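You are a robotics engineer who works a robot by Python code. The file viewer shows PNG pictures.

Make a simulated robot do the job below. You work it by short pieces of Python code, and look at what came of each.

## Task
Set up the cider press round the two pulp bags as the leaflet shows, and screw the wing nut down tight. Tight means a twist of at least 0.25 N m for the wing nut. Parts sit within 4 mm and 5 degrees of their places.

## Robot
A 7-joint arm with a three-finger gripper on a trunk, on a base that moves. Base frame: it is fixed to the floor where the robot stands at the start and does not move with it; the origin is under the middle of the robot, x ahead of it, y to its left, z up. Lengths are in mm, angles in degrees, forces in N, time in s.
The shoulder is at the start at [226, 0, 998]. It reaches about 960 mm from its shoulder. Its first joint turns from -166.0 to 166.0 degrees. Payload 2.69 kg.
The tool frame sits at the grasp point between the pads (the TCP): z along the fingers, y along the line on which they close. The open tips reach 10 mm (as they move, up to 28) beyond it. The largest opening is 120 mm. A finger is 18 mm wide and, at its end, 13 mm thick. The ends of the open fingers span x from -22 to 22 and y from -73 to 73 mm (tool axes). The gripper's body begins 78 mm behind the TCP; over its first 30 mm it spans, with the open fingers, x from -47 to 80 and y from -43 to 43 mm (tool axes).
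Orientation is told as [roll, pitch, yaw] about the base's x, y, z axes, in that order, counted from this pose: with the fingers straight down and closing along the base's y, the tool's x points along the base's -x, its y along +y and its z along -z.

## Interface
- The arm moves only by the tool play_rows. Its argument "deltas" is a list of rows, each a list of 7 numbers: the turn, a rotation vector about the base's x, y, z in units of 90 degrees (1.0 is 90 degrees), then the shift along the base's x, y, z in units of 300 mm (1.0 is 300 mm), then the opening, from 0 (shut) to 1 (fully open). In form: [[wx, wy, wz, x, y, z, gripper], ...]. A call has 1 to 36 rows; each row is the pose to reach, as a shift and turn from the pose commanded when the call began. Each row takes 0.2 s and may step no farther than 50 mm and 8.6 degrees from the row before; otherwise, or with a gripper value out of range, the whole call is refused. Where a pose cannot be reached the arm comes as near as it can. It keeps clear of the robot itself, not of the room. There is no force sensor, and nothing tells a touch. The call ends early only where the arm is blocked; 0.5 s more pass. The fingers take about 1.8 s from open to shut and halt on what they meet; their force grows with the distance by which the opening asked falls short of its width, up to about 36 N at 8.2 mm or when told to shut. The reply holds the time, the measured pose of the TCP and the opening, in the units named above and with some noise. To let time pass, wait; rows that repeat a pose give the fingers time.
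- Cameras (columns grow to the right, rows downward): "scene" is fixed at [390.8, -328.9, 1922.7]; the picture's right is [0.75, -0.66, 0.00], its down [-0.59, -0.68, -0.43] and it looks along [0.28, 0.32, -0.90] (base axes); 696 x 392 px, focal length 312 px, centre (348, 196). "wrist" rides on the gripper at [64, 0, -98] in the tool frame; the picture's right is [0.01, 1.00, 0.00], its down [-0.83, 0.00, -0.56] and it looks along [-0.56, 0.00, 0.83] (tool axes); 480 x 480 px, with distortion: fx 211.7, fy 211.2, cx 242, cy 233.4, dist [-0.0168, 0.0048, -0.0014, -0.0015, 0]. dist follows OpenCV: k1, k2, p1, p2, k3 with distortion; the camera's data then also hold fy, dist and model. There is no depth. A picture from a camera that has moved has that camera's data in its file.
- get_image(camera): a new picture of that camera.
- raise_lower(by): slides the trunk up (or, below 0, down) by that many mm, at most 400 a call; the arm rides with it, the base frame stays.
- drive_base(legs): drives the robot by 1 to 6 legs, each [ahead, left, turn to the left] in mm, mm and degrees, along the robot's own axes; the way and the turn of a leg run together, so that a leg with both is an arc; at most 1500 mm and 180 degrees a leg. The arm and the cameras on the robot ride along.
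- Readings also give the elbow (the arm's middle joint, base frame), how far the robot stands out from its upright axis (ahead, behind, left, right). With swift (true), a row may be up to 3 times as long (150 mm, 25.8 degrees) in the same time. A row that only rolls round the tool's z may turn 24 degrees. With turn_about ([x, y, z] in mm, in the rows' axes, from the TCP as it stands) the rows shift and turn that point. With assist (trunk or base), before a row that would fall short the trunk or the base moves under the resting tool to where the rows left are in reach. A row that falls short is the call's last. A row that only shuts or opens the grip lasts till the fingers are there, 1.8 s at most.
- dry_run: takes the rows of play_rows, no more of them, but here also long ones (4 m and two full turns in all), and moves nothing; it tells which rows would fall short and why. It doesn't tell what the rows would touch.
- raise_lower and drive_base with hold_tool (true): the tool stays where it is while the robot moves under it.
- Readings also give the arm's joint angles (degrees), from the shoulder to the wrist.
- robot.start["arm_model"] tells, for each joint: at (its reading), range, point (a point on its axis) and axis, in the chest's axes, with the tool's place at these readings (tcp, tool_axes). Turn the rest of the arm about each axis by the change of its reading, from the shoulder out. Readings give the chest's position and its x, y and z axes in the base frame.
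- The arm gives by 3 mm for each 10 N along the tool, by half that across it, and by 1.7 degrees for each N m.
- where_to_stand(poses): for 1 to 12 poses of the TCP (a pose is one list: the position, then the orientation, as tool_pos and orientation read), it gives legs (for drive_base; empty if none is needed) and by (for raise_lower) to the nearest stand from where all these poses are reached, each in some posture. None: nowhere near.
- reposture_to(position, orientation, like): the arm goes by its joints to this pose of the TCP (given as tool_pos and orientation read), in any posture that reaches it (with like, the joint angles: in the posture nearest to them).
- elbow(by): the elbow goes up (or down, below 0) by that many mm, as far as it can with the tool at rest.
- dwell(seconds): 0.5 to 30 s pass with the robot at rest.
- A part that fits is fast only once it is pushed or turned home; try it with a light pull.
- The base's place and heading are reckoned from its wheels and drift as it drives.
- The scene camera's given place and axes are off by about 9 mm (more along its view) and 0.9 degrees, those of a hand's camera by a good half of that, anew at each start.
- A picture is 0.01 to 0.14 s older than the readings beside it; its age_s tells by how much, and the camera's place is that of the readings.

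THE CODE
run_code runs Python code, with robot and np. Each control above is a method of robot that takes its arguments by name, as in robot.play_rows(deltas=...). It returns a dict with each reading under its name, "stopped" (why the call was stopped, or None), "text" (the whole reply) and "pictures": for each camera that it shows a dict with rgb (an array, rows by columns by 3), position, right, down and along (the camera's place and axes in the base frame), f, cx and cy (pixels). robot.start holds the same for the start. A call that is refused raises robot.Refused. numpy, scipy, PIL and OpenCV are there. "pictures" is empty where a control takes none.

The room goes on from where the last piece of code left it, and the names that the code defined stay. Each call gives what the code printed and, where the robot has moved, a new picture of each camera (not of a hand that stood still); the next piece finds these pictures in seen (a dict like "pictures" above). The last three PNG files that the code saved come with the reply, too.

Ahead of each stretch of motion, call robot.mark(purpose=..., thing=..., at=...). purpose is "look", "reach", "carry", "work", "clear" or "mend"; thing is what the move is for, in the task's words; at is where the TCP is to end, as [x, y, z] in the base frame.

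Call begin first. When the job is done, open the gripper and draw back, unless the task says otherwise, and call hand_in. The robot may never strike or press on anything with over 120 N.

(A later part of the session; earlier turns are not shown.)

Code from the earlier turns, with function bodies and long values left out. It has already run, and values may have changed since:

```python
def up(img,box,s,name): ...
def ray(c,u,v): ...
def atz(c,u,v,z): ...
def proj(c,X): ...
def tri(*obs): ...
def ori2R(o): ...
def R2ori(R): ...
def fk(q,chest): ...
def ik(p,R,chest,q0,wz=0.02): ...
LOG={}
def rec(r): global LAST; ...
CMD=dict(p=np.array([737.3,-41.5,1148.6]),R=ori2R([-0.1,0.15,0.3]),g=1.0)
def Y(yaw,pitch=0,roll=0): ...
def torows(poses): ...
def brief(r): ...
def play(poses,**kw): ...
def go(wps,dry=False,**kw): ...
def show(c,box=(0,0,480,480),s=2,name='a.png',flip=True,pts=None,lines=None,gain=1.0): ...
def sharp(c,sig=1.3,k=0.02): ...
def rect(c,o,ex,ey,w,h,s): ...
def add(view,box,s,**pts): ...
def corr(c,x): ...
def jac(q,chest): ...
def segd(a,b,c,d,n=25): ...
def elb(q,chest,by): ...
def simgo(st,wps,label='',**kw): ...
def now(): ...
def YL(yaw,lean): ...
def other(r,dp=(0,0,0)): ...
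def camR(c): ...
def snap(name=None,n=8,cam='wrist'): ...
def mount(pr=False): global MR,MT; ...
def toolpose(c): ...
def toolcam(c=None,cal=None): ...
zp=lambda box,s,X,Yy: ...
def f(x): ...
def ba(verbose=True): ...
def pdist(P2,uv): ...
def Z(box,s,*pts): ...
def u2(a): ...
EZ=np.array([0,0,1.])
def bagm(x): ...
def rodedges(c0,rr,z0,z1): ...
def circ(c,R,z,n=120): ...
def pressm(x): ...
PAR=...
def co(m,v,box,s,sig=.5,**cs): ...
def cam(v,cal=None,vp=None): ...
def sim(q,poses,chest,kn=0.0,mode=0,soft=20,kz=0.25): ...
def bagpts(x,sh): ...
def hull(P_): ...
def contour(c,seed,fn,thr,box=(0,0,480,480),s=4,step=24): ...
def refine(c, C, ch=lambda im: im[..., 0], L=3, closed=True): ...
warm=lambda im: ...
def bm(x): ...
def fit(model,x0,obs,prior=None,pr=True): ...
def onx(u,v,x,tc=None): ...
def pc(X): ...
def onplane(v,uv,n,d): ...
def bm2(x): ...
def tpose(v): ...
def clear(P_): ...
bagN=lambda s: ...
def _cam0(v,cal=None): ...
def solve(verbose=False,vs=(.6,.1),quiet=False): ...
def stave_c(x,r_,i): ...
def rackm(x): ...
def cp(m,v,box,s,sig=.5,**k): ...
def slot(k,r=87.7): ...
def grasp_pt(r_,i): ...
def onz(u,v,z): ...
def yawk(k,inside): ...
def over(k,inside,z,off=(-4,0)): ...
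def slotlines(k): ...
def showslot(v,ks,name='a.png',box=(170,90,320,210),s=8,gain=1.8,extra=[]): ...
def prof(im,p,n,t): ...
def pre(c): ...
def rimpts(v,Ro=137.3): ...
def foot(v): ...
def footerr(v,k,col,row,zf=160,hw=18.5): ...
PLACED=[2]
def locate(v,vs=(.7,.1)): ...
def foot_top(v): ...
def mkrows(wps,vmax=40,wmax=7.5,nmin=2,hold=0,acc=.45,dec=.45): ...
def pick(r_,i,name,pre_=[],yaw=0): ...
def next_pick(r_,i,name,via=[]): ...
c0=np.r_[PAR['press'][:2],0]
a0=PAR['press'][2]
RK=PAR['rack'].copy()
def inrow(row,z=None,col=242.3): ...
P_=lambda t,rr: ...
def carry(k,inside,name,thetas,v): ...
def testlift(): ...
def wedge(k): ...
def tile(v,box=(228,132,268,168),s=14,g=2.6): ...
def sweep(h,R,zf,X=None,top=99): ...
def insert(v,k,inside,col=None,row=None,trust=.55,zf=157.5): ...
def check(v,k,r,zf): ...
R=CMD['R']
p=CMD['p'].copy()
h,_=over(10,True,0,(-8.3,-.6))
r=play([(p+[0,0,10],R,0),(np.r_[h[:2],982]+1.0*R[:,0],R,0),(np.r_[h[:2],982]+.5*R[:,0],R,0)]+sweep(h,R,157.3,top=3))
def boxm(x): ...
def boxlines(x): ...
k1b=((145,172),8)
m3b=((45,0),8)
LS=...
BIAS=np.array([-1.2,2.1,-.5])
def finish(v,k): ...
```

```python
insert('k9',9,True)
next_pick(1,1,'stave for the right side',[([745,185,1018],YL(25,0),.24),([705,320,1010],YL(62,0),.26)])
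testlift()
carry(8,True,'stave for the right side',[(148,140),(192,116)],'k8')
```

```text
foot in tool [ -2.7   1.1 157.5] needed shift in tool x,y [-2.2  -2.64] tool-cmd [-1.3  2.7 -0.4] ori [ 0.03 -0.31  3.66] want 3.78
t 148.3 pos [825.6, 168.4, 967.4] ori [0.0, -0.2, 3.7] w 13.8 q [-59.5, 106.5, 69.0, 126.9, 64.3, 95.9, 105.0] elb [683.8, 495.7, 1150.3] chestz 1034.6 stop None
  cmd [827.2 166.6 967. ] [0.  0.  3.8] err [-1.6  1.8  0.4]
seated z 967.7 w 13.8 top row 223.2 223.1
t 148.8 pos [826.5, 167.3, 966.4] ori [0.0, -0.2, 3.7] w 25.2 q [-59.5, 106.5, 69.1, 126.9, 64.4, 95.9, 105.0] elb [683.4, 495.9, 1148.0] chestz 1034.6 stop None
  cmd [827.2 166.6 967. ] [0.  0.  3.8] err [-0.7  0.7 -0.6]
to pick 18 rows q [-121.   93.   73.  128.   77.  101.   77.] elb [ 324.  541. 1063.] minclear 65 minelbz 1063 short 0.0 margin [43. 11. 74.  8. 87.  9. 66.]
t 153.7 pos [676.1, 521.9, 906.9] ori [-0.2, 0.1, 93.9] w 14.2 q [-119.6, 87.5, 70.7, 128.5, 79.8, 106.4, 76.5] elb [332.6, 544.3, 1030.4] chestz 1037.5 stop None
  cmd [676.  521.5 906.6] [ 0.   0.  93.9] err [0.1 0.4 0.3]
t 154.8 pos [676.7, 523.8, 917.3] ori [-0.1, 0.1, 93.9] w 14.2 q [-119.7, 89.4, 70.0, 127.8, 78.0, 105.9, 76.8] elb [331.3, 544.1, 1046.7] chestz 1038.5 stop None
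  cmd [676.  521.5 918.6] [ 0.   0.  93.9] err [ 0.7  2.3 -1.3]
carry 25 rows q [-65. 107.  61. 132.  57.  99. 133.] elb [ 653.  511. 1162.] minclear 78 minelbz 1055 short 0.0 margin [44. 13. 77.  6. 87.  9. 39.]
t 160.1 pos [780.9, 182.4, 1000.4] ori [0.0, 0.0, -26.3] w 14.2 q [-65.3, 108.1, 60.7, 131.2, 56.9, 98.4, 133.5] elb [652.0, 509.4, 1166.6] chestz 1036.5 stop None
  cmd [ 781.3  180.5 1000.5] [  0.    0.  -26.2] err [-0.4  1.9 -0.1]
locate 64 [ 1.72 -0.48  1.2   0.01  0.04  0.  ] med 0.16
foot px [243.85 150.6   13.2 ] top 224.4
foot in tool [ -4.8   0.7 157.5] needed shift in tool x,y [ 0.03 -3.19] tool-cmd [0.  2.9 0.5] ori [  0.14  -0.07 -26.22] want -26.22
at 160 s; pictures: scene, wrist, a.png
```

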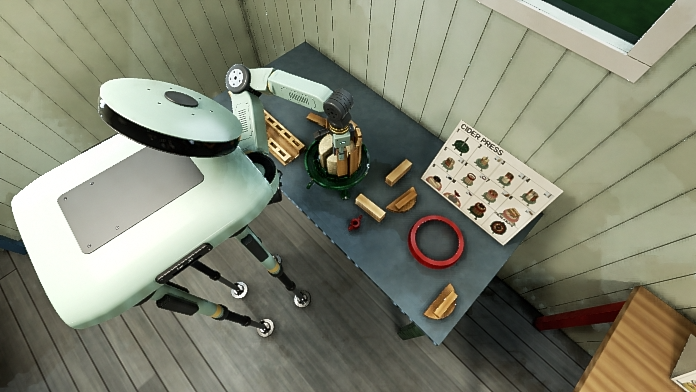

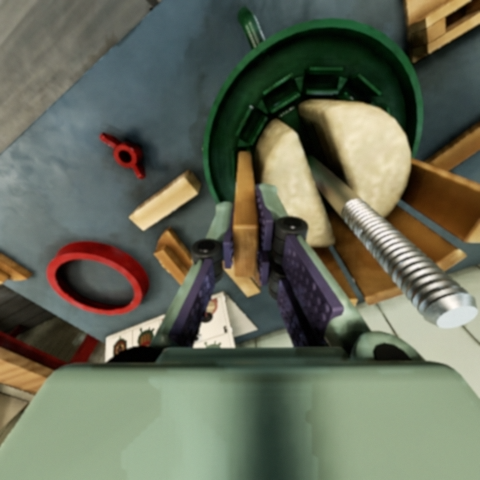

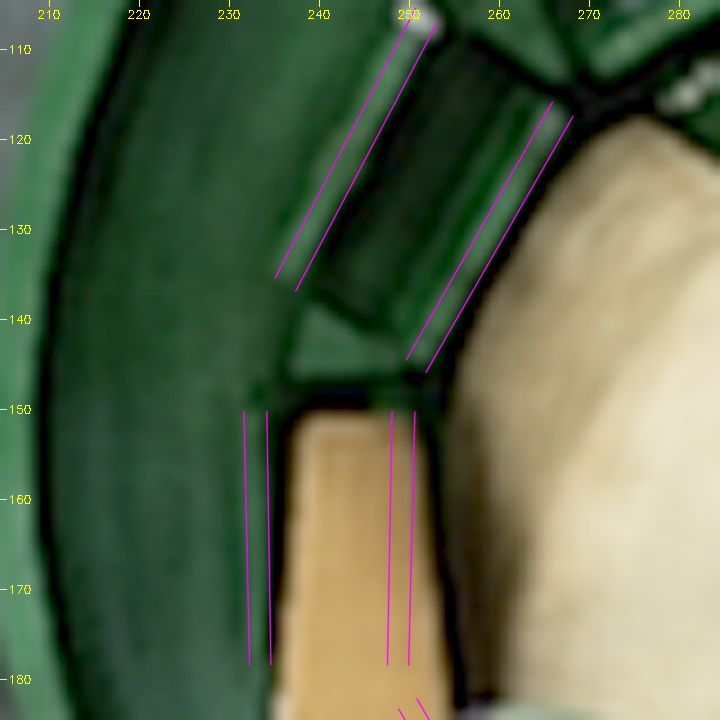

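```python
insert('k8',8,True)
def dcyl(X,c,r_,zt):
    dr=np.linalg.norm(X[:,:2]-c[:2],axis=1)-r_;dz=X[:,2]-zt;return np.where((dr<0)&(dz<0),np.maximum(dr,dz),np.hypot(np.maximum(dr,0),np.maximum(dz,0)))
LEFT=[(1,i) for i in range(2,6)];BASK=[97,980]
def clear(P_):
    X=[];rr=[]
    for a,b,r_ in((P_[1],P_[3],45),(P_[3],P_[3],62),(P_[3],P_[5],40),(P_[5],P_[6],55)):
        X.append(np.linspace(a,b,20));rr+= [r_]*20
    X=np.vstack(X);rr=np.array(rr)
    ds=[dcyl(X,c0,10,1053),dcyl(X,c0,*BASK),X[:,2]-790]+[dcyl(X,stave_c(RK,*s),20,917) for s in LEFT]
    return (np.min(ds,0)-rr).min()
LAM=10;ua=u2(LS[2]);Rk=YL(LS[2],-LAM)
tipc=np.r_[LS[:2],744]-(LS[3]/2-24)*ua;gk=tipc-27.7*Rk[:,2];print(gk)
th4=a0+120;R4=YL(th4,90-LAM);g4=c0+85.7*u2(th4)+955.5*EZ-27.7*R4[:,2];print(g4)
p=CMD['p'];R=CMD['R']
W_go=[(p+[0,0,50],R,.22),([722,290,1018],YL(15,0),.3),([800,420,1010],YL(60,0),.4),(gk-90*Rk[:,2]+[-10,10,0],Rk,.5)]
st=simgo(now(),W_go,'to hover')
st=simgo(st,[(gk,)],'down')
W_up=[(gk+[0,0,25],),(gk+[-40,15,115],YL(112,15)),([850,445,965],YL(117,50)),(g4+45*u2(th4)+[0,0,42],YL(th4,78)),(g4+[0,0,33],R4)]
st=simgo(st,W_up,'swing',vmax=28,wmax=5)
st=simgo(st,[(g4,)],'insert')
st=simgo(st,[(g4+50*u2(th4)+[0,0,15],),([700,470,1010],YL(105,40)),(grasp_pt(1,2)+[0,0,55],YL(94,0))],'next')
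```

```text
foot in tool [ -4.8   0.7 157.5] needed shift in tool x,y [ 0.03 -3.19] tool-cmd [0.  2.9 0.5] ori [  0.14  -0.07 -26.22] want -26.22
t 162.2 pos [777.7, 179.2, 967.6] ori [0.0, 0.0, -26.3] w 14.2 q [-65.3, 105.9, 64.5, 134.8, 60.8, 95.7, 131.9] elb [652.7, 513.4, 1150.0] chestz 1036.7 stop None
  cmd [780.4 178.  967. ] [  0.    0.  -26.2] err [-2.7  1.2  0.6]
seated z 968.0 w 14.2 top row 224.3 224.4
[962.2998211  441.93534787 771.27917476]
[760.79654214 351.91483996 960.31005452]
to hover 22 rows q [-69. 110.  99.  98.  79.  86.  43.] elb [ 637.  522. 1152.] minclear 64 minelbz 1152 short 0.0 margin [64. 10. 48. 10. 85. 13. 39.]
down 4 rows q [-67. 103. 107.  97.  86.  80.  41.] elb [ 652.  527. 1106.] minclear 60 minelbz 1106 short 0.0 margin [ 95.  15.  40.  49.  78.  30. 129.]
swing 23 rows q [-129.   65.   78.  131.   36.   67.   58.] elb [303. 495. 892.] minclear 40 minelbz 892 short 0.0 margin [ 33.  19.  41.  16.  79.  34. 111.]
insert 3 rows q [-131.   63.   83.  131.   39.   68.   61.] elb [299. 482. 874.] minclear 22 minelbz 874 short 0.0 margin [ 33.  59.  64.  16. 125.  47. 111.]
next 15 rows q [-121.   98.   70.  116.   73.  104.   88.] elb [ 325.  535. 1101.] minclear 24 minelbz 876 short 0.0 margin [31. 26. 65. 17. 91.  9. 84.]
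at 162 s; pictures: scene, wrist
```

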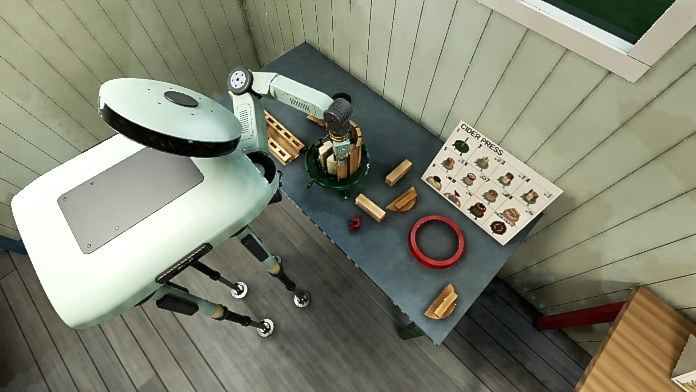

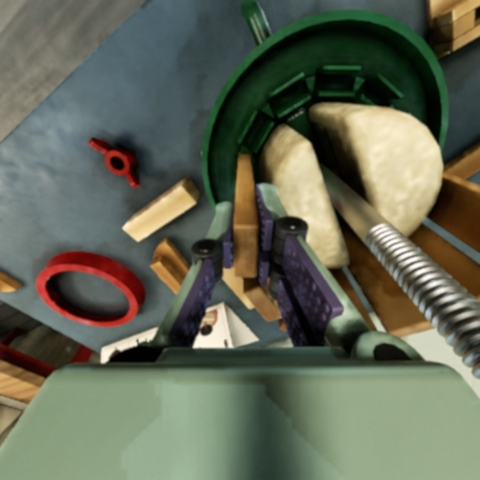

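```python
p=CMD['p'].copy();R=CMD['R']
robot.mark(purpose='clear',thing='stave',at=(p+[0,0,50]).round().tolist())
play([(p,R,0.21)])
robot.mark(purpose='mend',thing='fallen stave',at=gk.round().tolist())
W_go=[(p+[0,0,50],R,.22),([722,290,1018],YL(15,0),.3),([810,440,1012],YL(60,0),.4),([945,472,925],YL(100,-6),.48),(gk-62*Rk[:,2]-BIAS,Rk,.5)]
st=simgo(now(),W_go,'to hover');go(W_go)
snap('f0',10)
show(sharp(cam('f0'),1,.02),(170,130,330,350),5,'a.png',flip=False,lines=boxlines(LS))
```

```text
t 163.0 pos [777.7, 179.0, 965.8] ori [0.0, 0.1, -26.3] w 25.4 q [-65.2, 105.9, 64.8, 135.0, 61.0, 95.6, 131.9] elb [653.0, 515.1, 1149.7] chestz 1036.4 stop None
  cmd [780.4 178.  967. ] [  0.    0.  -26.2] err [-2.7  1.  -1.2]
to hover 23 rows q [-67. 106. 100.  97.  82.  86.  42.] elb [ 650.  522. 1129.] minclear 60 minelbz 1129 short 0.0 margin [64. 12. 47. 10. 82. 12. 39.]
t 168.2 pos [967.1, 433.1, 829.5] ori [0.0, -10.0, 110.1] w 59.5 q [-66.8, 105.7, 100.0, 96.9, 82.2, 85.9, 42.1] elb [648.9, 522.9, 1124.6] chestz 1034.3 stop None
  cmd [967.2 429.7 832.8] [ -0.  -10.  110.3] err [-0.1  3.4 -3.3]
at 168 s; pictures: scene, wrist, a.png
```

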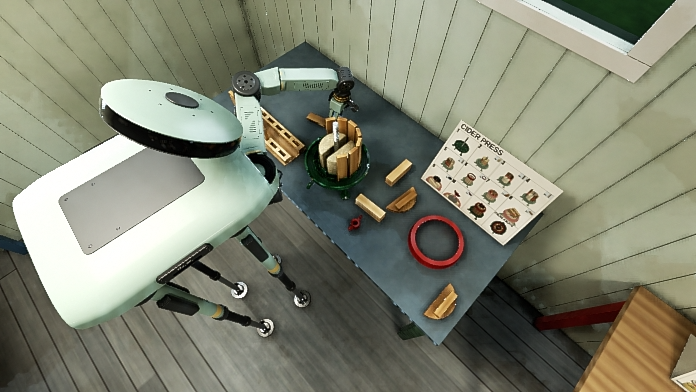

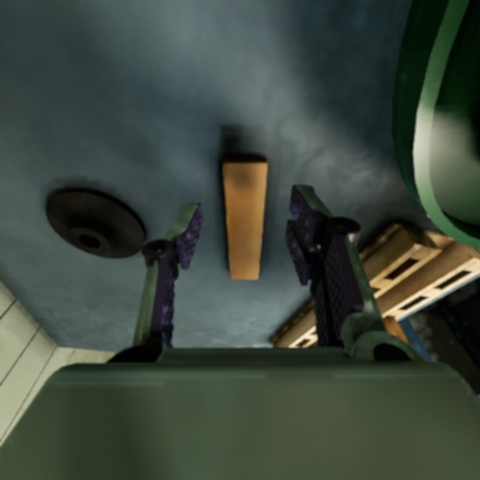

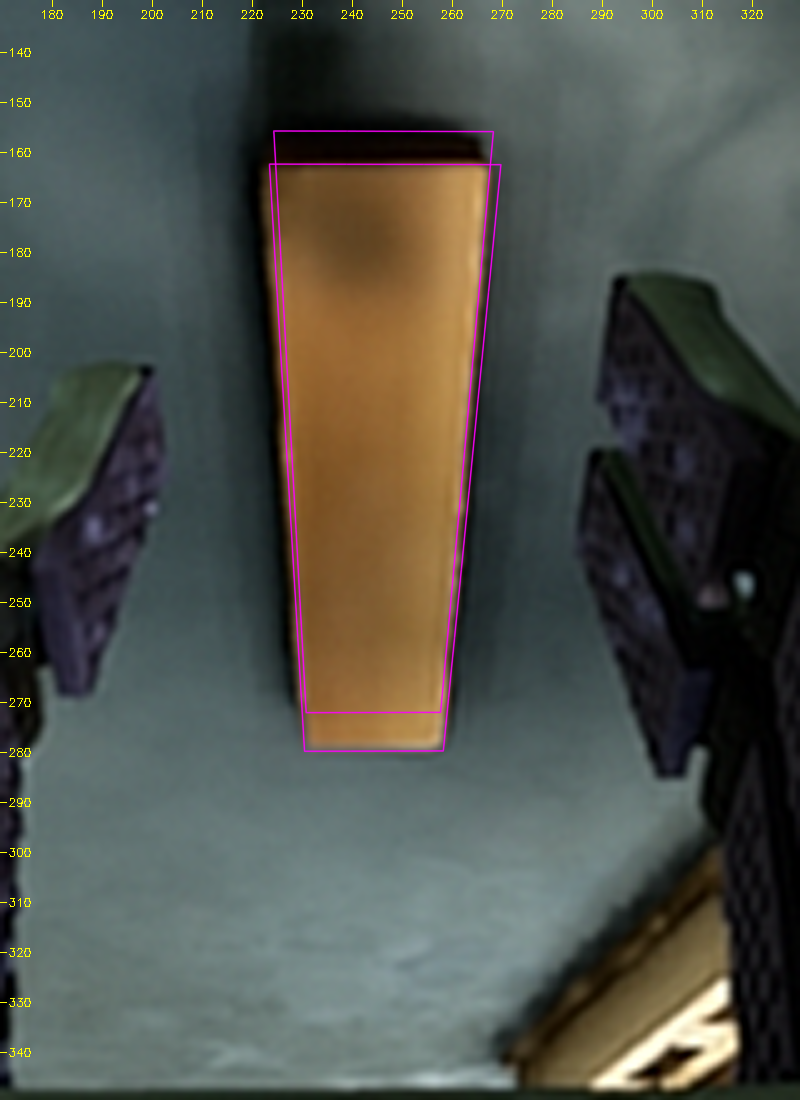

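```python
import inspect
show(sharp(cam('f0'),1,.02),(0,0,480,480),2,'a.png',flip=False,lines=boxlines(LS))
print(LAST)
```

```text
{'stopped': None, 'text': "clock: 168.2\ntool_pos: [967.1, 433.1, 829.5]\norientation: [0.0, -10.0, 110.1]\nwidth: 59.5\njoint angles: [-66.8, 105.7, 100.0, 96.9, 82.2, 85.9, 42.1]\nelbow: [648.9, 522.9, 1124.6]\njoints allow a turn about the tool's z of: [130.0, -220.0]\ntrunk travel left (down, up): [-612.0, 1.0]\nrobot x, y, heading: [258.9, 214.0, 0.4]\nstands out: [777.0, 306.0, 381.0, 306.0]\nchest position: [381.7, 215.6, 1034.3]\nchest axes: [[1.0, 0.007, 0.0], [-0.007, 1.0, 0.0], [0.0, 0.0, 1.0]]", 'clock': 168.2, 'tool_pos': [967.1, 433.1, 829.5], 'orientation': [0.0, -10.0, 110.1], 'width': 59.5, 'joint angles': [-66.8, 105.7, 100.0, 96.9, 82.2, 85.9, 42.1], 'elbow': [648.9, 522.9, 1124.6], "joints allow a turn about the tool's z of": [130.0, -220.0], 'trunk travel left (down, up)': [-612.0, 1.0], 'robot x, y, heading': [258.9, 214.0, 0.4], 'stands out': [777.0, 306.0, 381.0, 306.0], 'chest position': [381.7, 215.6, 1034.3], 'chest axes': [[1.0, 0.007, 0.0], [-0.007, 1.0, 0.0], [0.0, 0.0, 1.0]], 'pictures': {}}
at 168 s; pictures: a.png
```

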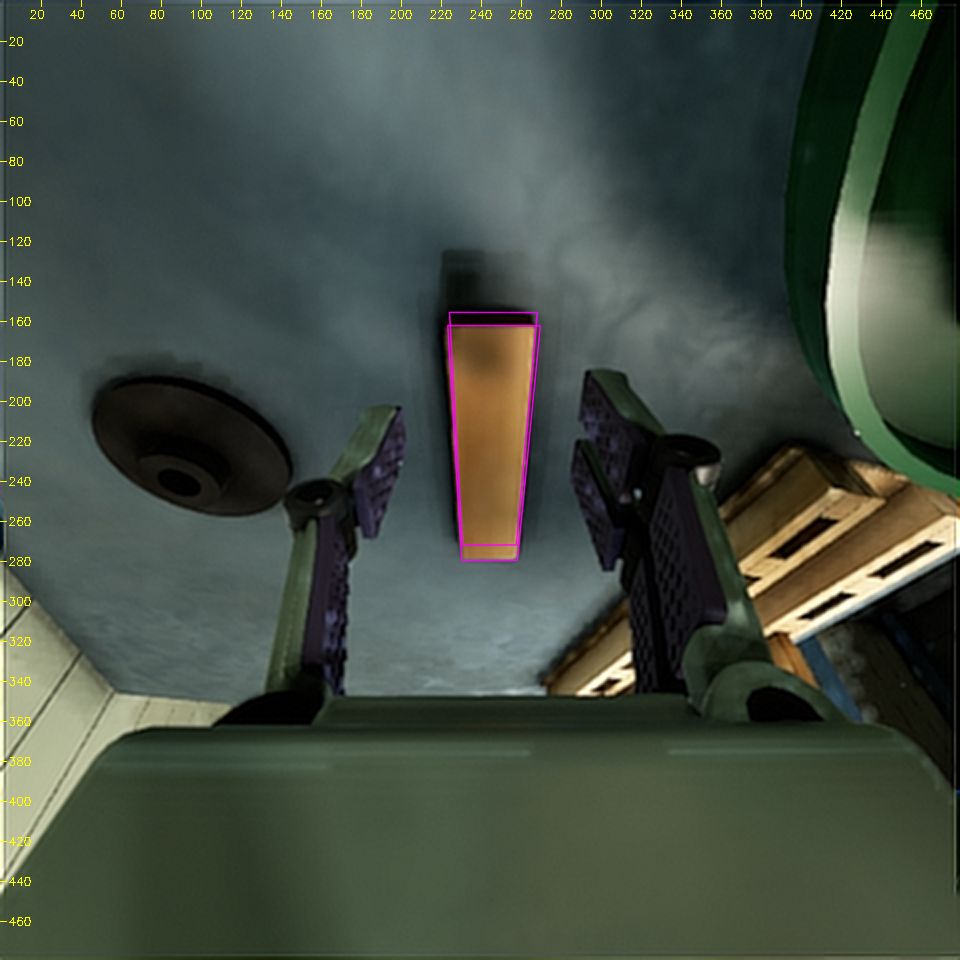

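```python
p,R=tpose('f0');print((p-CMD['p']).round(1),R2ori(R).round(2),(toolpose('f0')[0]-CMD['p']).round(1))
print(gk,g4,th4,R2ori(R4))
c=LOG['f0'];print(c['rp'],c['cp'])
print([ (n,(toolpose(n)[0]-LOG[n]['cp']).round(1).tolist()) for n in list(LOG)[-14:] if 'cp' in LOG[n] and LOG[n]['rgb'].shape[0]==480])
```

```text
[ 0.3  3.9 -2.2] [ 6.0000e-02 -1.0010e+01  1.1021e+02] [ 0.3  3.9 -2.2]
[962.2998211  441.93534787 771.27917476] [760.79654214 351.91483996 960.31005452] 123.77967893675826 [5.08888749e-14 8.00000000e+01 1.23779679e+02]
[967.1 433.1 829.5] [967.23468499 429.73774545 832.83725545]
[('k11d', [-1.0, -0.9, 11.0]), ('k11e', [-1.0, -0.9, 11.0]), ('k11f', [-0.8, 1.4, 0.3]), ('k11fd', [-0.2, 2.4, 0.3]), ('pk05', [-0.8, 1.0, -2.4]), ('k10', [-3.0, 2.3, 0.5]), ('k10d', [-1.6, 2.2, -0.3]), ('pk10', [-1.1, 2.9, -1.0]), ('k9', [-1.9, 1.2, -0.1]), ('k9d', [-0.1, 0.8, 1.0]), ('pk11', [0.8, 2.4, -0.0]), ('k8', [-1.0, 1.4, 1.8]), ('k8d', [-3.3, 2.4, 1.3]), ('f0', [0.3, 3.9, -2.2])]
at 168 s; pictures: none, as the robot has not moved
```

```python
gc=gk-np.array([0.1,3.6,-2.4])-1.0*Rk[:,1]
robot.mark(purpose='mend',thing='fallen stave',at=gk.round().tolist())
r=play(mkrows([(gc+[1.5,-4,22],Rk,.46),(gc,Rk,.43)],vmax=22)+[(gc,Rk,0.0)])
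snap('f1',6)
print(r['width'])
show(sharp(cam('f1'),1,.02),(120,100,400,380),3,'a.png',flip=False,lines=boxlines(LS))
```

```text
t 170.4 pos [961.3, 440.2, 771.6] ori [0.0, -10.0, 110.1] w 37.9 q [-66.9, 101.5, 104.8, 97.2, 86.9, 81.6, 41.4] elb [651.7, 531.6, 1097.4] chestz 1034.3 stop None
  cmd [963.1 438.7 773.7] [ -0.  -10.  110.3] err [-1.8  1.5 -2.1]
37.9
at 170 s; pictures: scene, wrist, a.png
```

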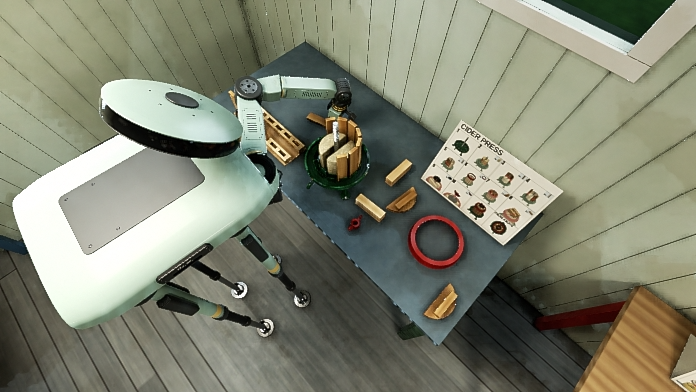

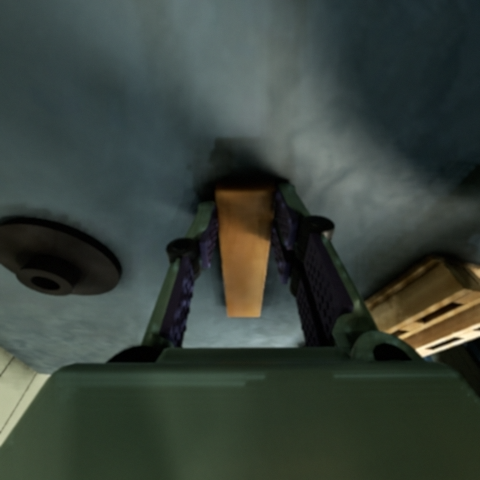

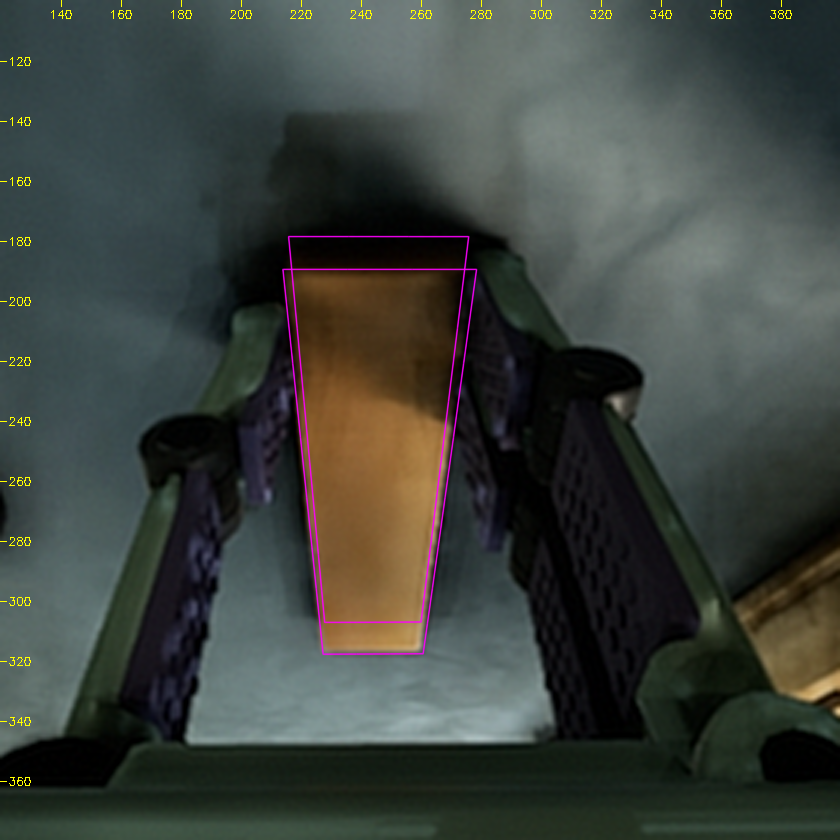

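```python
robot.mark(purpose='carry',thing='fallen stave',at=(g4).round().tolist())
r=go([(CMD['p']+[0,0,25],)],vmax=12)
snap('f2',6)
show(sharp(cam('f2'),1,.02),(120,100,400,380),3,'a.png',flip=False,lines=boxlines(LS+[0,0,0,0,0,25,0]))
```

```text
t 171.6 pos [961.6, 440.6, 797.8] ori [0.1, -9.9, 110.1] w 37.9 q [-67.5, 103.5, 102.7, 97.4, 84.7, 83.3, 42.1] elb [643.6, 530.0, 1109.9] chestz 1034.3 stop None
  cmd [963.1 438.7 798.7] [ -0.  -10.  110.3] err [-1.5  1.9 -0.9]
at 172 s; pictures: scene, wrist, a.png
```

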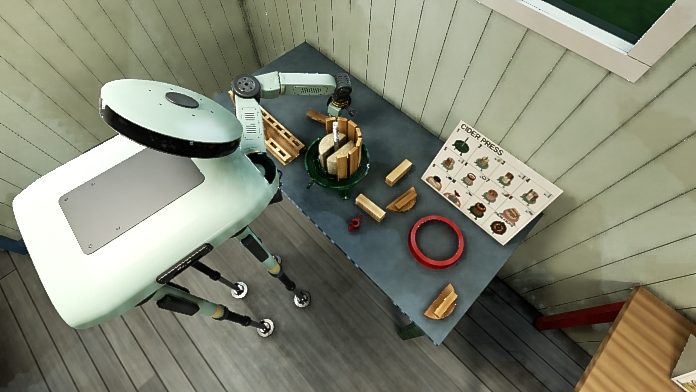

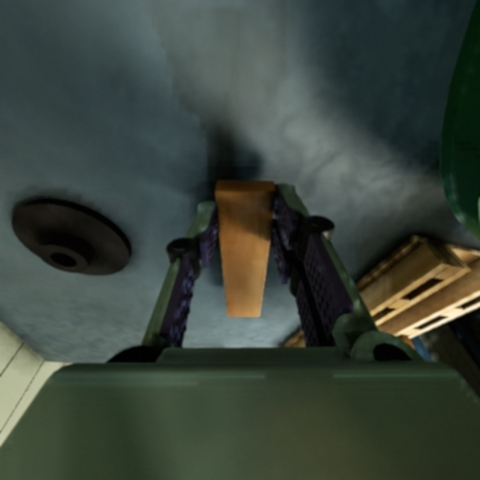

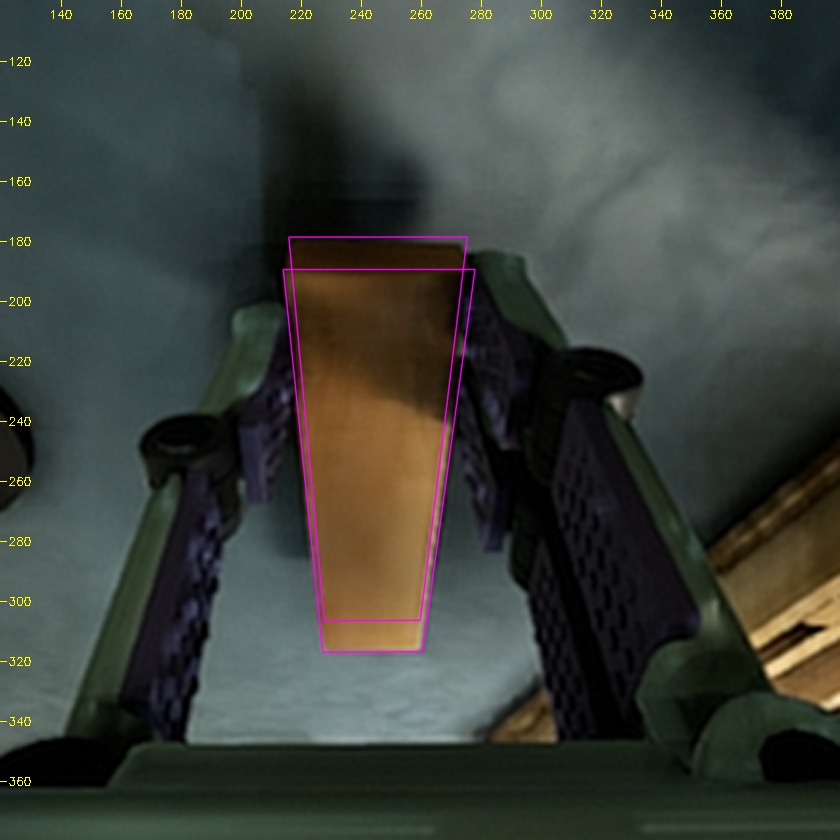

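```python
gkc=CMD['p']-[0,0,25]
W=[(gkc+[-40,15,115],YL(112,15)),(np.array([850,445,965.]),YL(117,50)),(g4-BIAS+45*u2(th4)+[0,0,42],YL(th4,78)),(g4-BIAS+[0,0,33],R4)]
st=simgo(now(),W,'swing',vmax=28,wmax=5,acc=.25)
go(W,dry=True,vmax=28,wmax=5,acc=.25)
# stave in tool frame
p,R=tpose('f1');M=boxm(LS);SV=np.array([R.T@(M[k]-p) for k in('tnr','tnl','tfr','tfl','bnr','bnl','bfr','bfl')]);print(SV.round(1))
for P_,R_,g_ in mkrows(W,vmax=28,wmax=5,acc=.25):
    F=P_+BIAS+(R_@SV[[2,3,6,7]].T).T;f=F.mean(0)
    B=P_+BIAS+(R_@np.array([[-47,y,z] for y in(-43,43) for z in(-78,-108,-170)]).T).T
    print(P_.round(0),R2ori(R_).round(0),'foot',f.round(0),'r',round(np.linalg.norm((f-c0)[:2])),'bodyminz',B[:,2].min().round(0),'to rack staves',round(min(dcyl(np.vstack([F,B]),stave_c(RK,*s),20,917).min() for s in LEFT)))
print([stave_c(RK,*s).round(0) for s in LEFT])
```

```text
swing 23 rows q [-128.   63.   77.  131.   38.   68.   55.] elb [310. 494. 879.] minclear 27 minelbz 879 short 0.0 margin [ 34.  20.  45.  16.  80.  32. 112.]
23 rows
every row is in reach
[[  23.   -18.9   15.8]
 [  23.1   19.6   15.8]
 [-144.7  -18.2   45.2]
 [-144.5   20.2   45.2]
 [  25.3  -18.9   28.7]
 [  25.4   19.6   28.7]
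 [-142.4  -18.2   58.1]
 [-142.3   20.2   58.1]]
[962. 440. 803.] [ -0.  -9. 110.] foot [908. 582. 774.] r 334 bodyminz 887.0 to rack staves 199
[959. 442. 812.] [ -0.  -7. 111.] foot [905. 583. 777.] r 334 bodyminz 894.0 to rack staves 196
[954. 445. 825.] [ -0.  -4. 111.] foot [900. 583. 782.] r 334 bodyminz 905.0 to rack staves 191
[947. 448. 843.] [ -0.   1. 111.] foot [894. 583. 788.] r 332 bodyminz 919.0 to rack staves 185
[939. 451. 860.] [ -0.   6. 111.] foot [887. 581. 794.] r 329 bodyminz 932.0 to rack staves 178
[931. 453. 876.] [ -0.  11. 112.] foot [880. 577. 798.] r 324 bodyminz 943.0 to rack staves 172
[923. 454. 890.] [ -0.  15. 112.] foot [874. 571. 801.] r 317 bodyminz 952.0 to rack staves 166
[914. 453. 902.] [ -0.  20. 113.] foot [867. 563. 804.] r 308 bodyminz 959.0 to rack staves 160
[905. 453. 914.] [ -0.  25. 113.] foot [861. 555. 807.] r 299 bodyminz 964.0 to rack staves 155
[897. 452. 925.] [ -0.  30. 114.] foot [855. 545. 809.] r 288 bodyminz 969.0 to rack staves 151
[887. 451. 936.] [ -0.  34. 114.] foot [848. 534. 812.] r 277 bodyminz 973.0 to rack staves 149
[877. 449. 945.] [ -0.  39. 115.] foot [842. 523. 814.] r 265 bodyminz 975.0 to rack staves 142
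[866. 448. 954.] [ -0.  44. 116.] foot [835. 511. 817.] r 253 bodyminz 977.0 to rack staves 132
[854. 446. 962.] [ -0.  48. 117.] foot [827. 498. 820.] r 240 bodyminz 978.0 to rack staves 122
[839. 443. 970.] [ -0.  53. 118.] foot [817. 484. 824.] r 226 bodyminz 979.0 to rack staves 111
[817. 437. 979.] [ -1.  58. 118.] foot [800. 468. 830.] r 211 bodyminz 980.0 to rack staves 102
[793. 429. 987.] [ -1.  62. 119.] foot [781. 449. 835.] r 196 bodyminz 981.0 to rack staves 98
[769. 419. 994.] [ -1.  67. 120.] foot [763. 429. 841.] r 181 bodyminz 981.0 to rack staves 100
[ 749.  407. 1000.] [ -1.  71. 121.] foot [750. 406. 847.] r 165 bodyminz 979.0 to rack staves 92
[ 738.  393. 1003.] [ -0.  76. 123.] foot [745. 382. 850.] r 146 bodyminz 975.0 to rack staves 80
[ 743.  374. 1001.] [ -0.  79. 124.] foot [754. 356. 849.] r 121 bodyminz 969.0 to rack staves 74
[756. 357. 996.] [  0.  80. 124.] foot [768. 338. 845.] r 97 bodyminz 963.0 to rack staves 76
[762. 350. 994.] [  0.  80. 124.] foot [774. 330. 843.] r 87 bodyminz 961.0 to rack staves 79
[array([670., 587., 916.]), array([666., 647., 916.]), array([662., 707., 916.]), array([658., 767., 916.])]
at 172 s; pictures: scene, wrist
```

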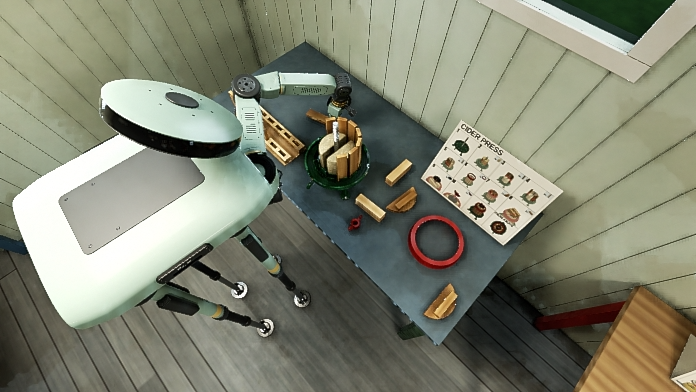

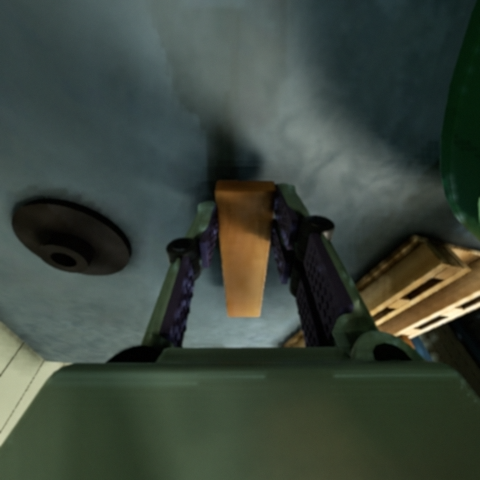

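```python
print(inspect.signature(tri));print(RK)
for v,n in(('f0','a.png'),('f1','b.png')):
    show(sharp(cam(v),1,.02),(330,190,480,350),5,n,flip=False,gain=1.3)
```

```text
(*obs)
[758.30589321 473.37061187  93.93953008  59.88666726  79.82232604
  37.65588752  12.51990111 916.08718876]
at 172 s; pictures: a.png, b.png
```

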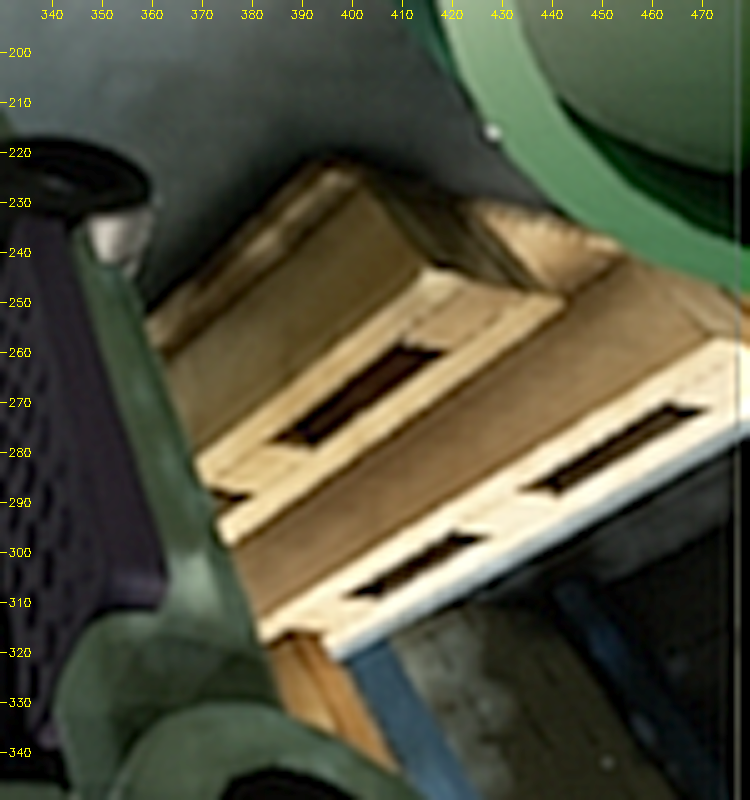

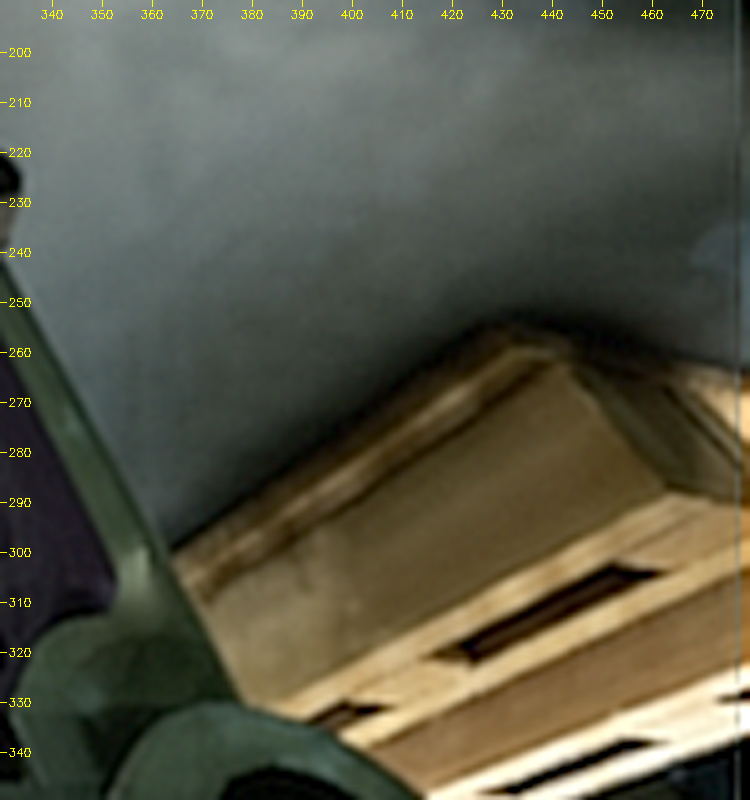

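```python
b=(330,190,480,350)
print(tri((cam('f0'),*zp(b,5,424,268)),(cam('f1'),*zp(b,5,668,487))) if 0 else '')
```

```text
at 172 s; pictures: none, as the robot has not moved
```

```python
print(tri((cam('f0'),*zp(b,5,424,268)),(cam('f1'),*zp(b,5,668,487))))
W=[(gkc+[-35,10,125],YL(112,15)),(np.array([850,438,980.]),YL(117,50)),(g4-BIAS+45*u2(th4)+[0,0,45],YL(th4,78)),(g4-BIAS+[0,0,33],R4)]
st=simgo(now(),W,'swing',vmax=28,wmax=5,acc=.25)
print([(P_+BIAS+R_@SV[[2,3,6,7]].mean(0)).round(0).tolist() for P_,R_,g_ in mkrows(W,vmax=28,wmax=5,acc=.25)])
```

```text
(array([778.6, 436.1, 771.9]), [0.1, 0.1])
swing 23 rows q [-128.   63.   76.  131.   38.   68.   55.] elb [312. 493. 876.] minclear 24 minelbz 876 short 0.0 margin [ 35.  20.  45.  16.  80.  32. 114.]
[[908.0, 582.0, 774.0], [906.0, 582.0, 779.0], [902.0, 581.0, 785.0], [897.0, 580.0, 793.0], [891.0, 577.0, 801.0], [885.0, 572.0, 807.0], [879.0, 566.0, 811.0], [872.0, 558.0, 815.0], [866.0, 549.0, 819.0], [859.0, 539.0, 823.0], [852.0, 529.0, 827.0], [844.0, 517.0, 830.0], [836.0, 504.0, 833.0], [827.0, 491.0, 836.0], [817.0, 477.0, 838.0], [800.0, 462.0, 841.0], [781.0, 444.0, 844.0], [762.0, 424.0, 848.0], [749.0, 403.0, 851.0], [745.0, 380.0, 854.0], [754.0, 356.0, 851.0], [768.0, 337.0, 846.0], [774.0, 330.0, 843.0]]
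at 172 s; pictures: none, as the robot has not moved
```

```python
r=go(W,vmax=28,wmax=5,acc=.25)
snap('k4',10)
p,R=tpose('k4');print((p-CMD['p']).round(1),R2ori(R).round(2))
SW=p+(R@SV.T).T
show(sharp(cam('k4'),1,.02),(180,240,310,360),7,'a.png',flip=False,lines=slotlines(4)+slotlines(3)+slotlines(5)+[wedge(3),wedge(4),SW[[0,2,3,1]]],gain=1.5)
show(sharp(cam('k4'),1,.02),(180,240,310,360),7,'b.png',flip=False,gain=1.5)
```

```text
t 177.1 pos [760.9, 349.4, 992.5] ori [-0.5, 79.9, 123.3] w 37.9 q [-119.1, 44.5, 63.0, 131.6, 50.8, 81.9, 41.0] elb [380.4, 461.7, 791.8] chestz 1036.1 stop None
  cmd [762.  349.8 993.8] [  0.   80.  123.8] err [-1.1 -0.4 -1.3]
[-0.8  1.4 -0.1] [ -0.31  79.68 123.35]
at 177 s; pictures: scene, wrist, a.png, b.png
```

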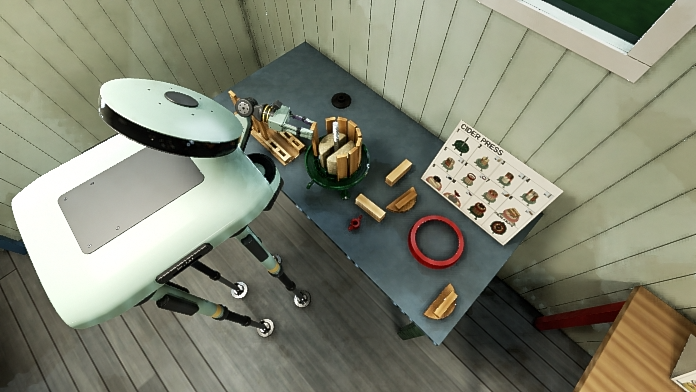

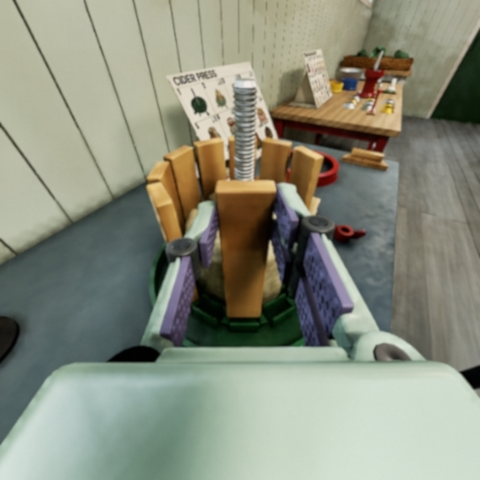

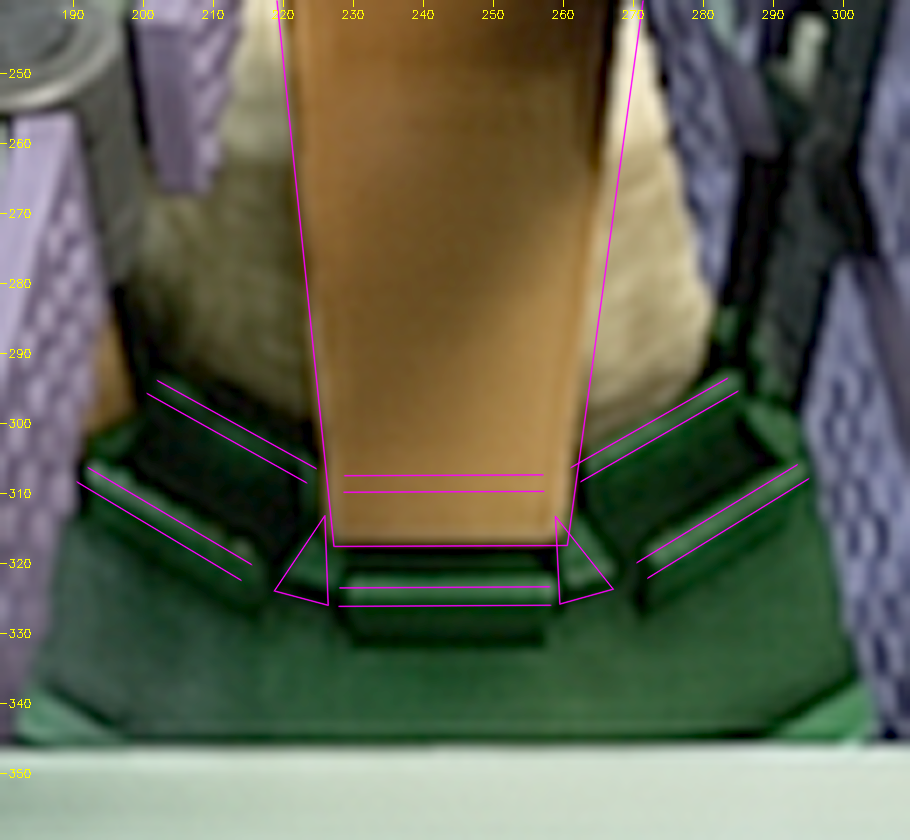

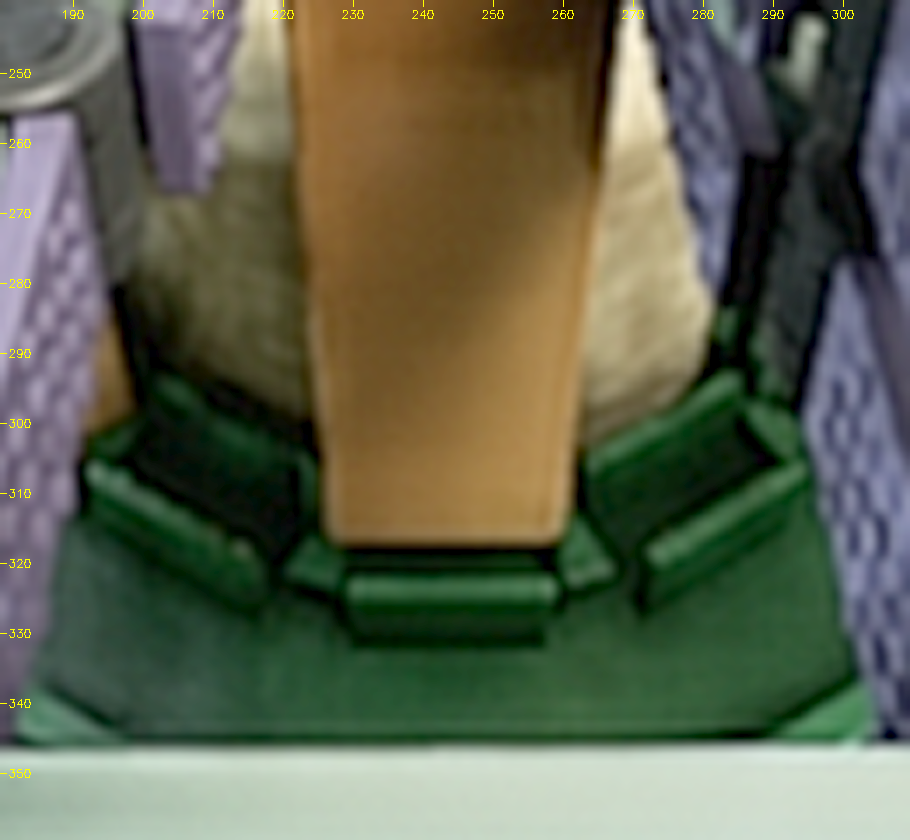

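```python
c=LOG['k4'];im=c['rgb'].astype(float)
np.set_printoptions(linewidth=200,suppress=True)
print('cols',np.arange(220,268))
for r_ in (310,313,315): print(r_,im[r_,220:268,0].astype(int))
for r_ in (321,323,324,328,330): print(r_,im[r_,216:272,1].astype(int))
print('rows 312..335');print(im[312:336,236:252,0].mean(1).round(0));print(im[312:336,236:252,1].mean(1).round(0))
print(PAR['press'])
```

```text
cols [220 221 222 223 224 225 226 227 228 229 230 231 232 233 234 235 236 237 238 239 240 241 242 243 244 245 246 247 248 249 250 251 252 253 254 255 256 257 258 259 260 261 262 263 264 265 266 267]
310 [  1   0   0   4  10  25  54  82  94  95  95  96  97  99 101 103 106 108 110 111 113 116 118 121 123 126 129 131 134 135 136 137 139 142 144 146 147 147 148 145 122  74  26   5   2   3   2   3]
313 [  1   1   0   1   5  17  44  72  87  91  92  93  95  97 100 103 106 108 110 111 113 115 116 117 121 123 127 129 131 131 132 132 134 134 135 135 134 133 133 126  95  53  20   3   0   1   2   3]
315 [  1   1   0   0   2  11  33  58  75  82  85  87  88  90  93  96  99 101 103 105 106 107 109 110 112 114 117 120 122 123 123 124 126 127 128 128 126 123 119 105  72  41  26  15   5   1   3   4]
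321 [25 17  9  7 11 22 32 37 40 41 39 35 27 18 15 16 16 16 16 16 17 16 15 15 15 15 16 17 18 18 19 20 21 22 24 26 27 27 28 27 24 20 17 21 36 50 57 60 61 58 49 33 18 14 12 12]
323 [20 16 10  7  8 10 12 15 19 23 26 27 25 31 46 53 55 56 56 56 54 53 51 50 50 49 51 52 53 54 55 55 57 58 60 62 63 65 66 66 66 66 60 42 31 36 39 36 31 28 25 22 19 16 12  9]
324 [17 15 11  9  9  9  8  7  8 10 12 16 19 30 47 55 57 58 58 58 58 56 55 53 54 53 55 55 56 56 57 58 59 60 62 62 63 65 66 66 66 66 61 41 24 22 22 22 22 23 24 23 21 17 12  8]
328 [17 19 23 23 23 24 25 24 23 22 18 13  8  9 12 15 16 17 17 17 18 18 18 19 19 19 20 20 21 20 21 20 20 20 21 21 21 21 21 21 22 24 26 27 30 33 36 37 38 38 37 36 35 33 29 24]
330 [26 27 29 30 32 34 35 34 33 31 26 23 19 15 12 12 12 12 12 13 12 13 13 14 14 14 14 15 15 15 15 15 15 15 15 15 15 15 15 15 17 23 32 38 38 40 42 44 46 46 46 44 42 40 38 37]
rows 312..335
[121. 120. 118. 112.  93.  57.  20.   6.   2.   1.  10.  20.  21.  13.   4.   2.   3.   3.   1.   0.   3.   8.  11.  12.]
[83. 83. 83. 80. 68. 41. 15. 10. 12. 18. 36. 54. 57. 45. 30. 22. 20. 17. 14. 14. 20. 31. 38. 40.]
[823.61305998 258.00861538   3.77967894 134.28389309 826.33882707  97.9087645   77.77848069 833.20357472   9.81491172]
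at 177 s; pictures: none, as the robot has not moved
```

```python
c=cam('k4');p,R=tpose('k4');u=u2(th4);t=u2(th4+90)
wc=atz(c,244.1,323.6,833.2);print('wall centre seen', wc.round(1),'radial',(wc-c0)@u,'tang',(wc-c0)@t)
# foot outer bottom edge, on the plane of the stave's end
ax=(SV[2]+SV[3]-SV[0]-SV[1]);ax/=np.linalg.norm(ax);e0=(SV[0]+SV[1])/2
o,d=ray(toolcam(),243.3,316.9)
for Ls in(167,168,170):
    s=(Ls-(o-e0)@ax)/(d@ax);f=o+s*d;F=p+R@f
    print(Ls,f.round(1),'z',F[2].round(1),'radial',((F-c0)@u).round(1),'tang',((F-c0)@t).round(1),'width',(34.6*np.linalg.norm(f-o)*(d@toolcam()['along'])/211.7).round(1))
top=p+R@onz(245.3,189.5,15.8);print('top outer edge',top.round(1),((top-c0)@u).round(1),((top-c0)@t).round(1))
for (uu,vv) in((203.5,314.7),(283.5,312.8)):
    q=atz(c,uu,vv,833.2);print(np.linalg.norm((q-c0)[:2]).round(1),(np.degrees(np.arctan2(*(q-c0)[1::-1]))-a0).round(1))
```

```text
wall centre seen [769.  337.5 833.2] radial 96.41591821017438 tang 1.2491563770554162
167 [-141.5    0.2   43.9] z 846.6 radial 94.4 tang 0.2 width 39.3
168 [-142.4    0.3   44.5] z 845.6 radial 93.9 tang 0.2 width 39.4
170 [-144.3    0.3   45.8] z 843.6 radial 93.0 tang 0.2 width 39.8
top outer edge [ 772.2  335.  1013.5] 92.6 -0.0
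97.8 90.7
97.1 150.7
at 177 s; pictures: none, as the robot has not moved
```

```python
h=CMD['p']+1.0*t
r=go([(h+[0,0,-8],),(h+[0,0,-21],)],vmax=8)
snap('k4b',10)
c=LOG['k4b'];im=c['rgb'].astype(float)
for r_ in (313,): print(r_,im[r_,220:268,0].astype(int))
show(sharp(cam('k4b'),1,.02),(200,285,290,340),11,'a.png',flip=False,gain=1.7)
p,R=tpose('k4b');print((p-CMD['p']).round(1),R2ori(R).round(2))
```

```text
t 178.5 pos [760.2, 351.1, 971.3] ori [-0.6, 79.6, 123.1] w 37.9 q [-121.4, 41.5, 65.8, 131.6, 52.9, 84.1, 42.8] elb [377.2, 443.4, 776.1] chestz 1036.1 stop None
  cmd [761.2 349.3 972.8] [  0.   80.  123.8] err [-1.   1.8 -1.5]
313 [ 3  3  2  2  3  6 20 31 34 36 37 37 36 36 37 38 39 41 42 44 46 46 47 49 51 53 54 56 57 59 59 59 60 62 63 66 69 71 72 67 53 37 28 25 23 24 21 16]
[-0.   2.1  1.2] [ -0.2   79.86 123.59]
at 178 s; pictures: scene, wrist, a.png
```

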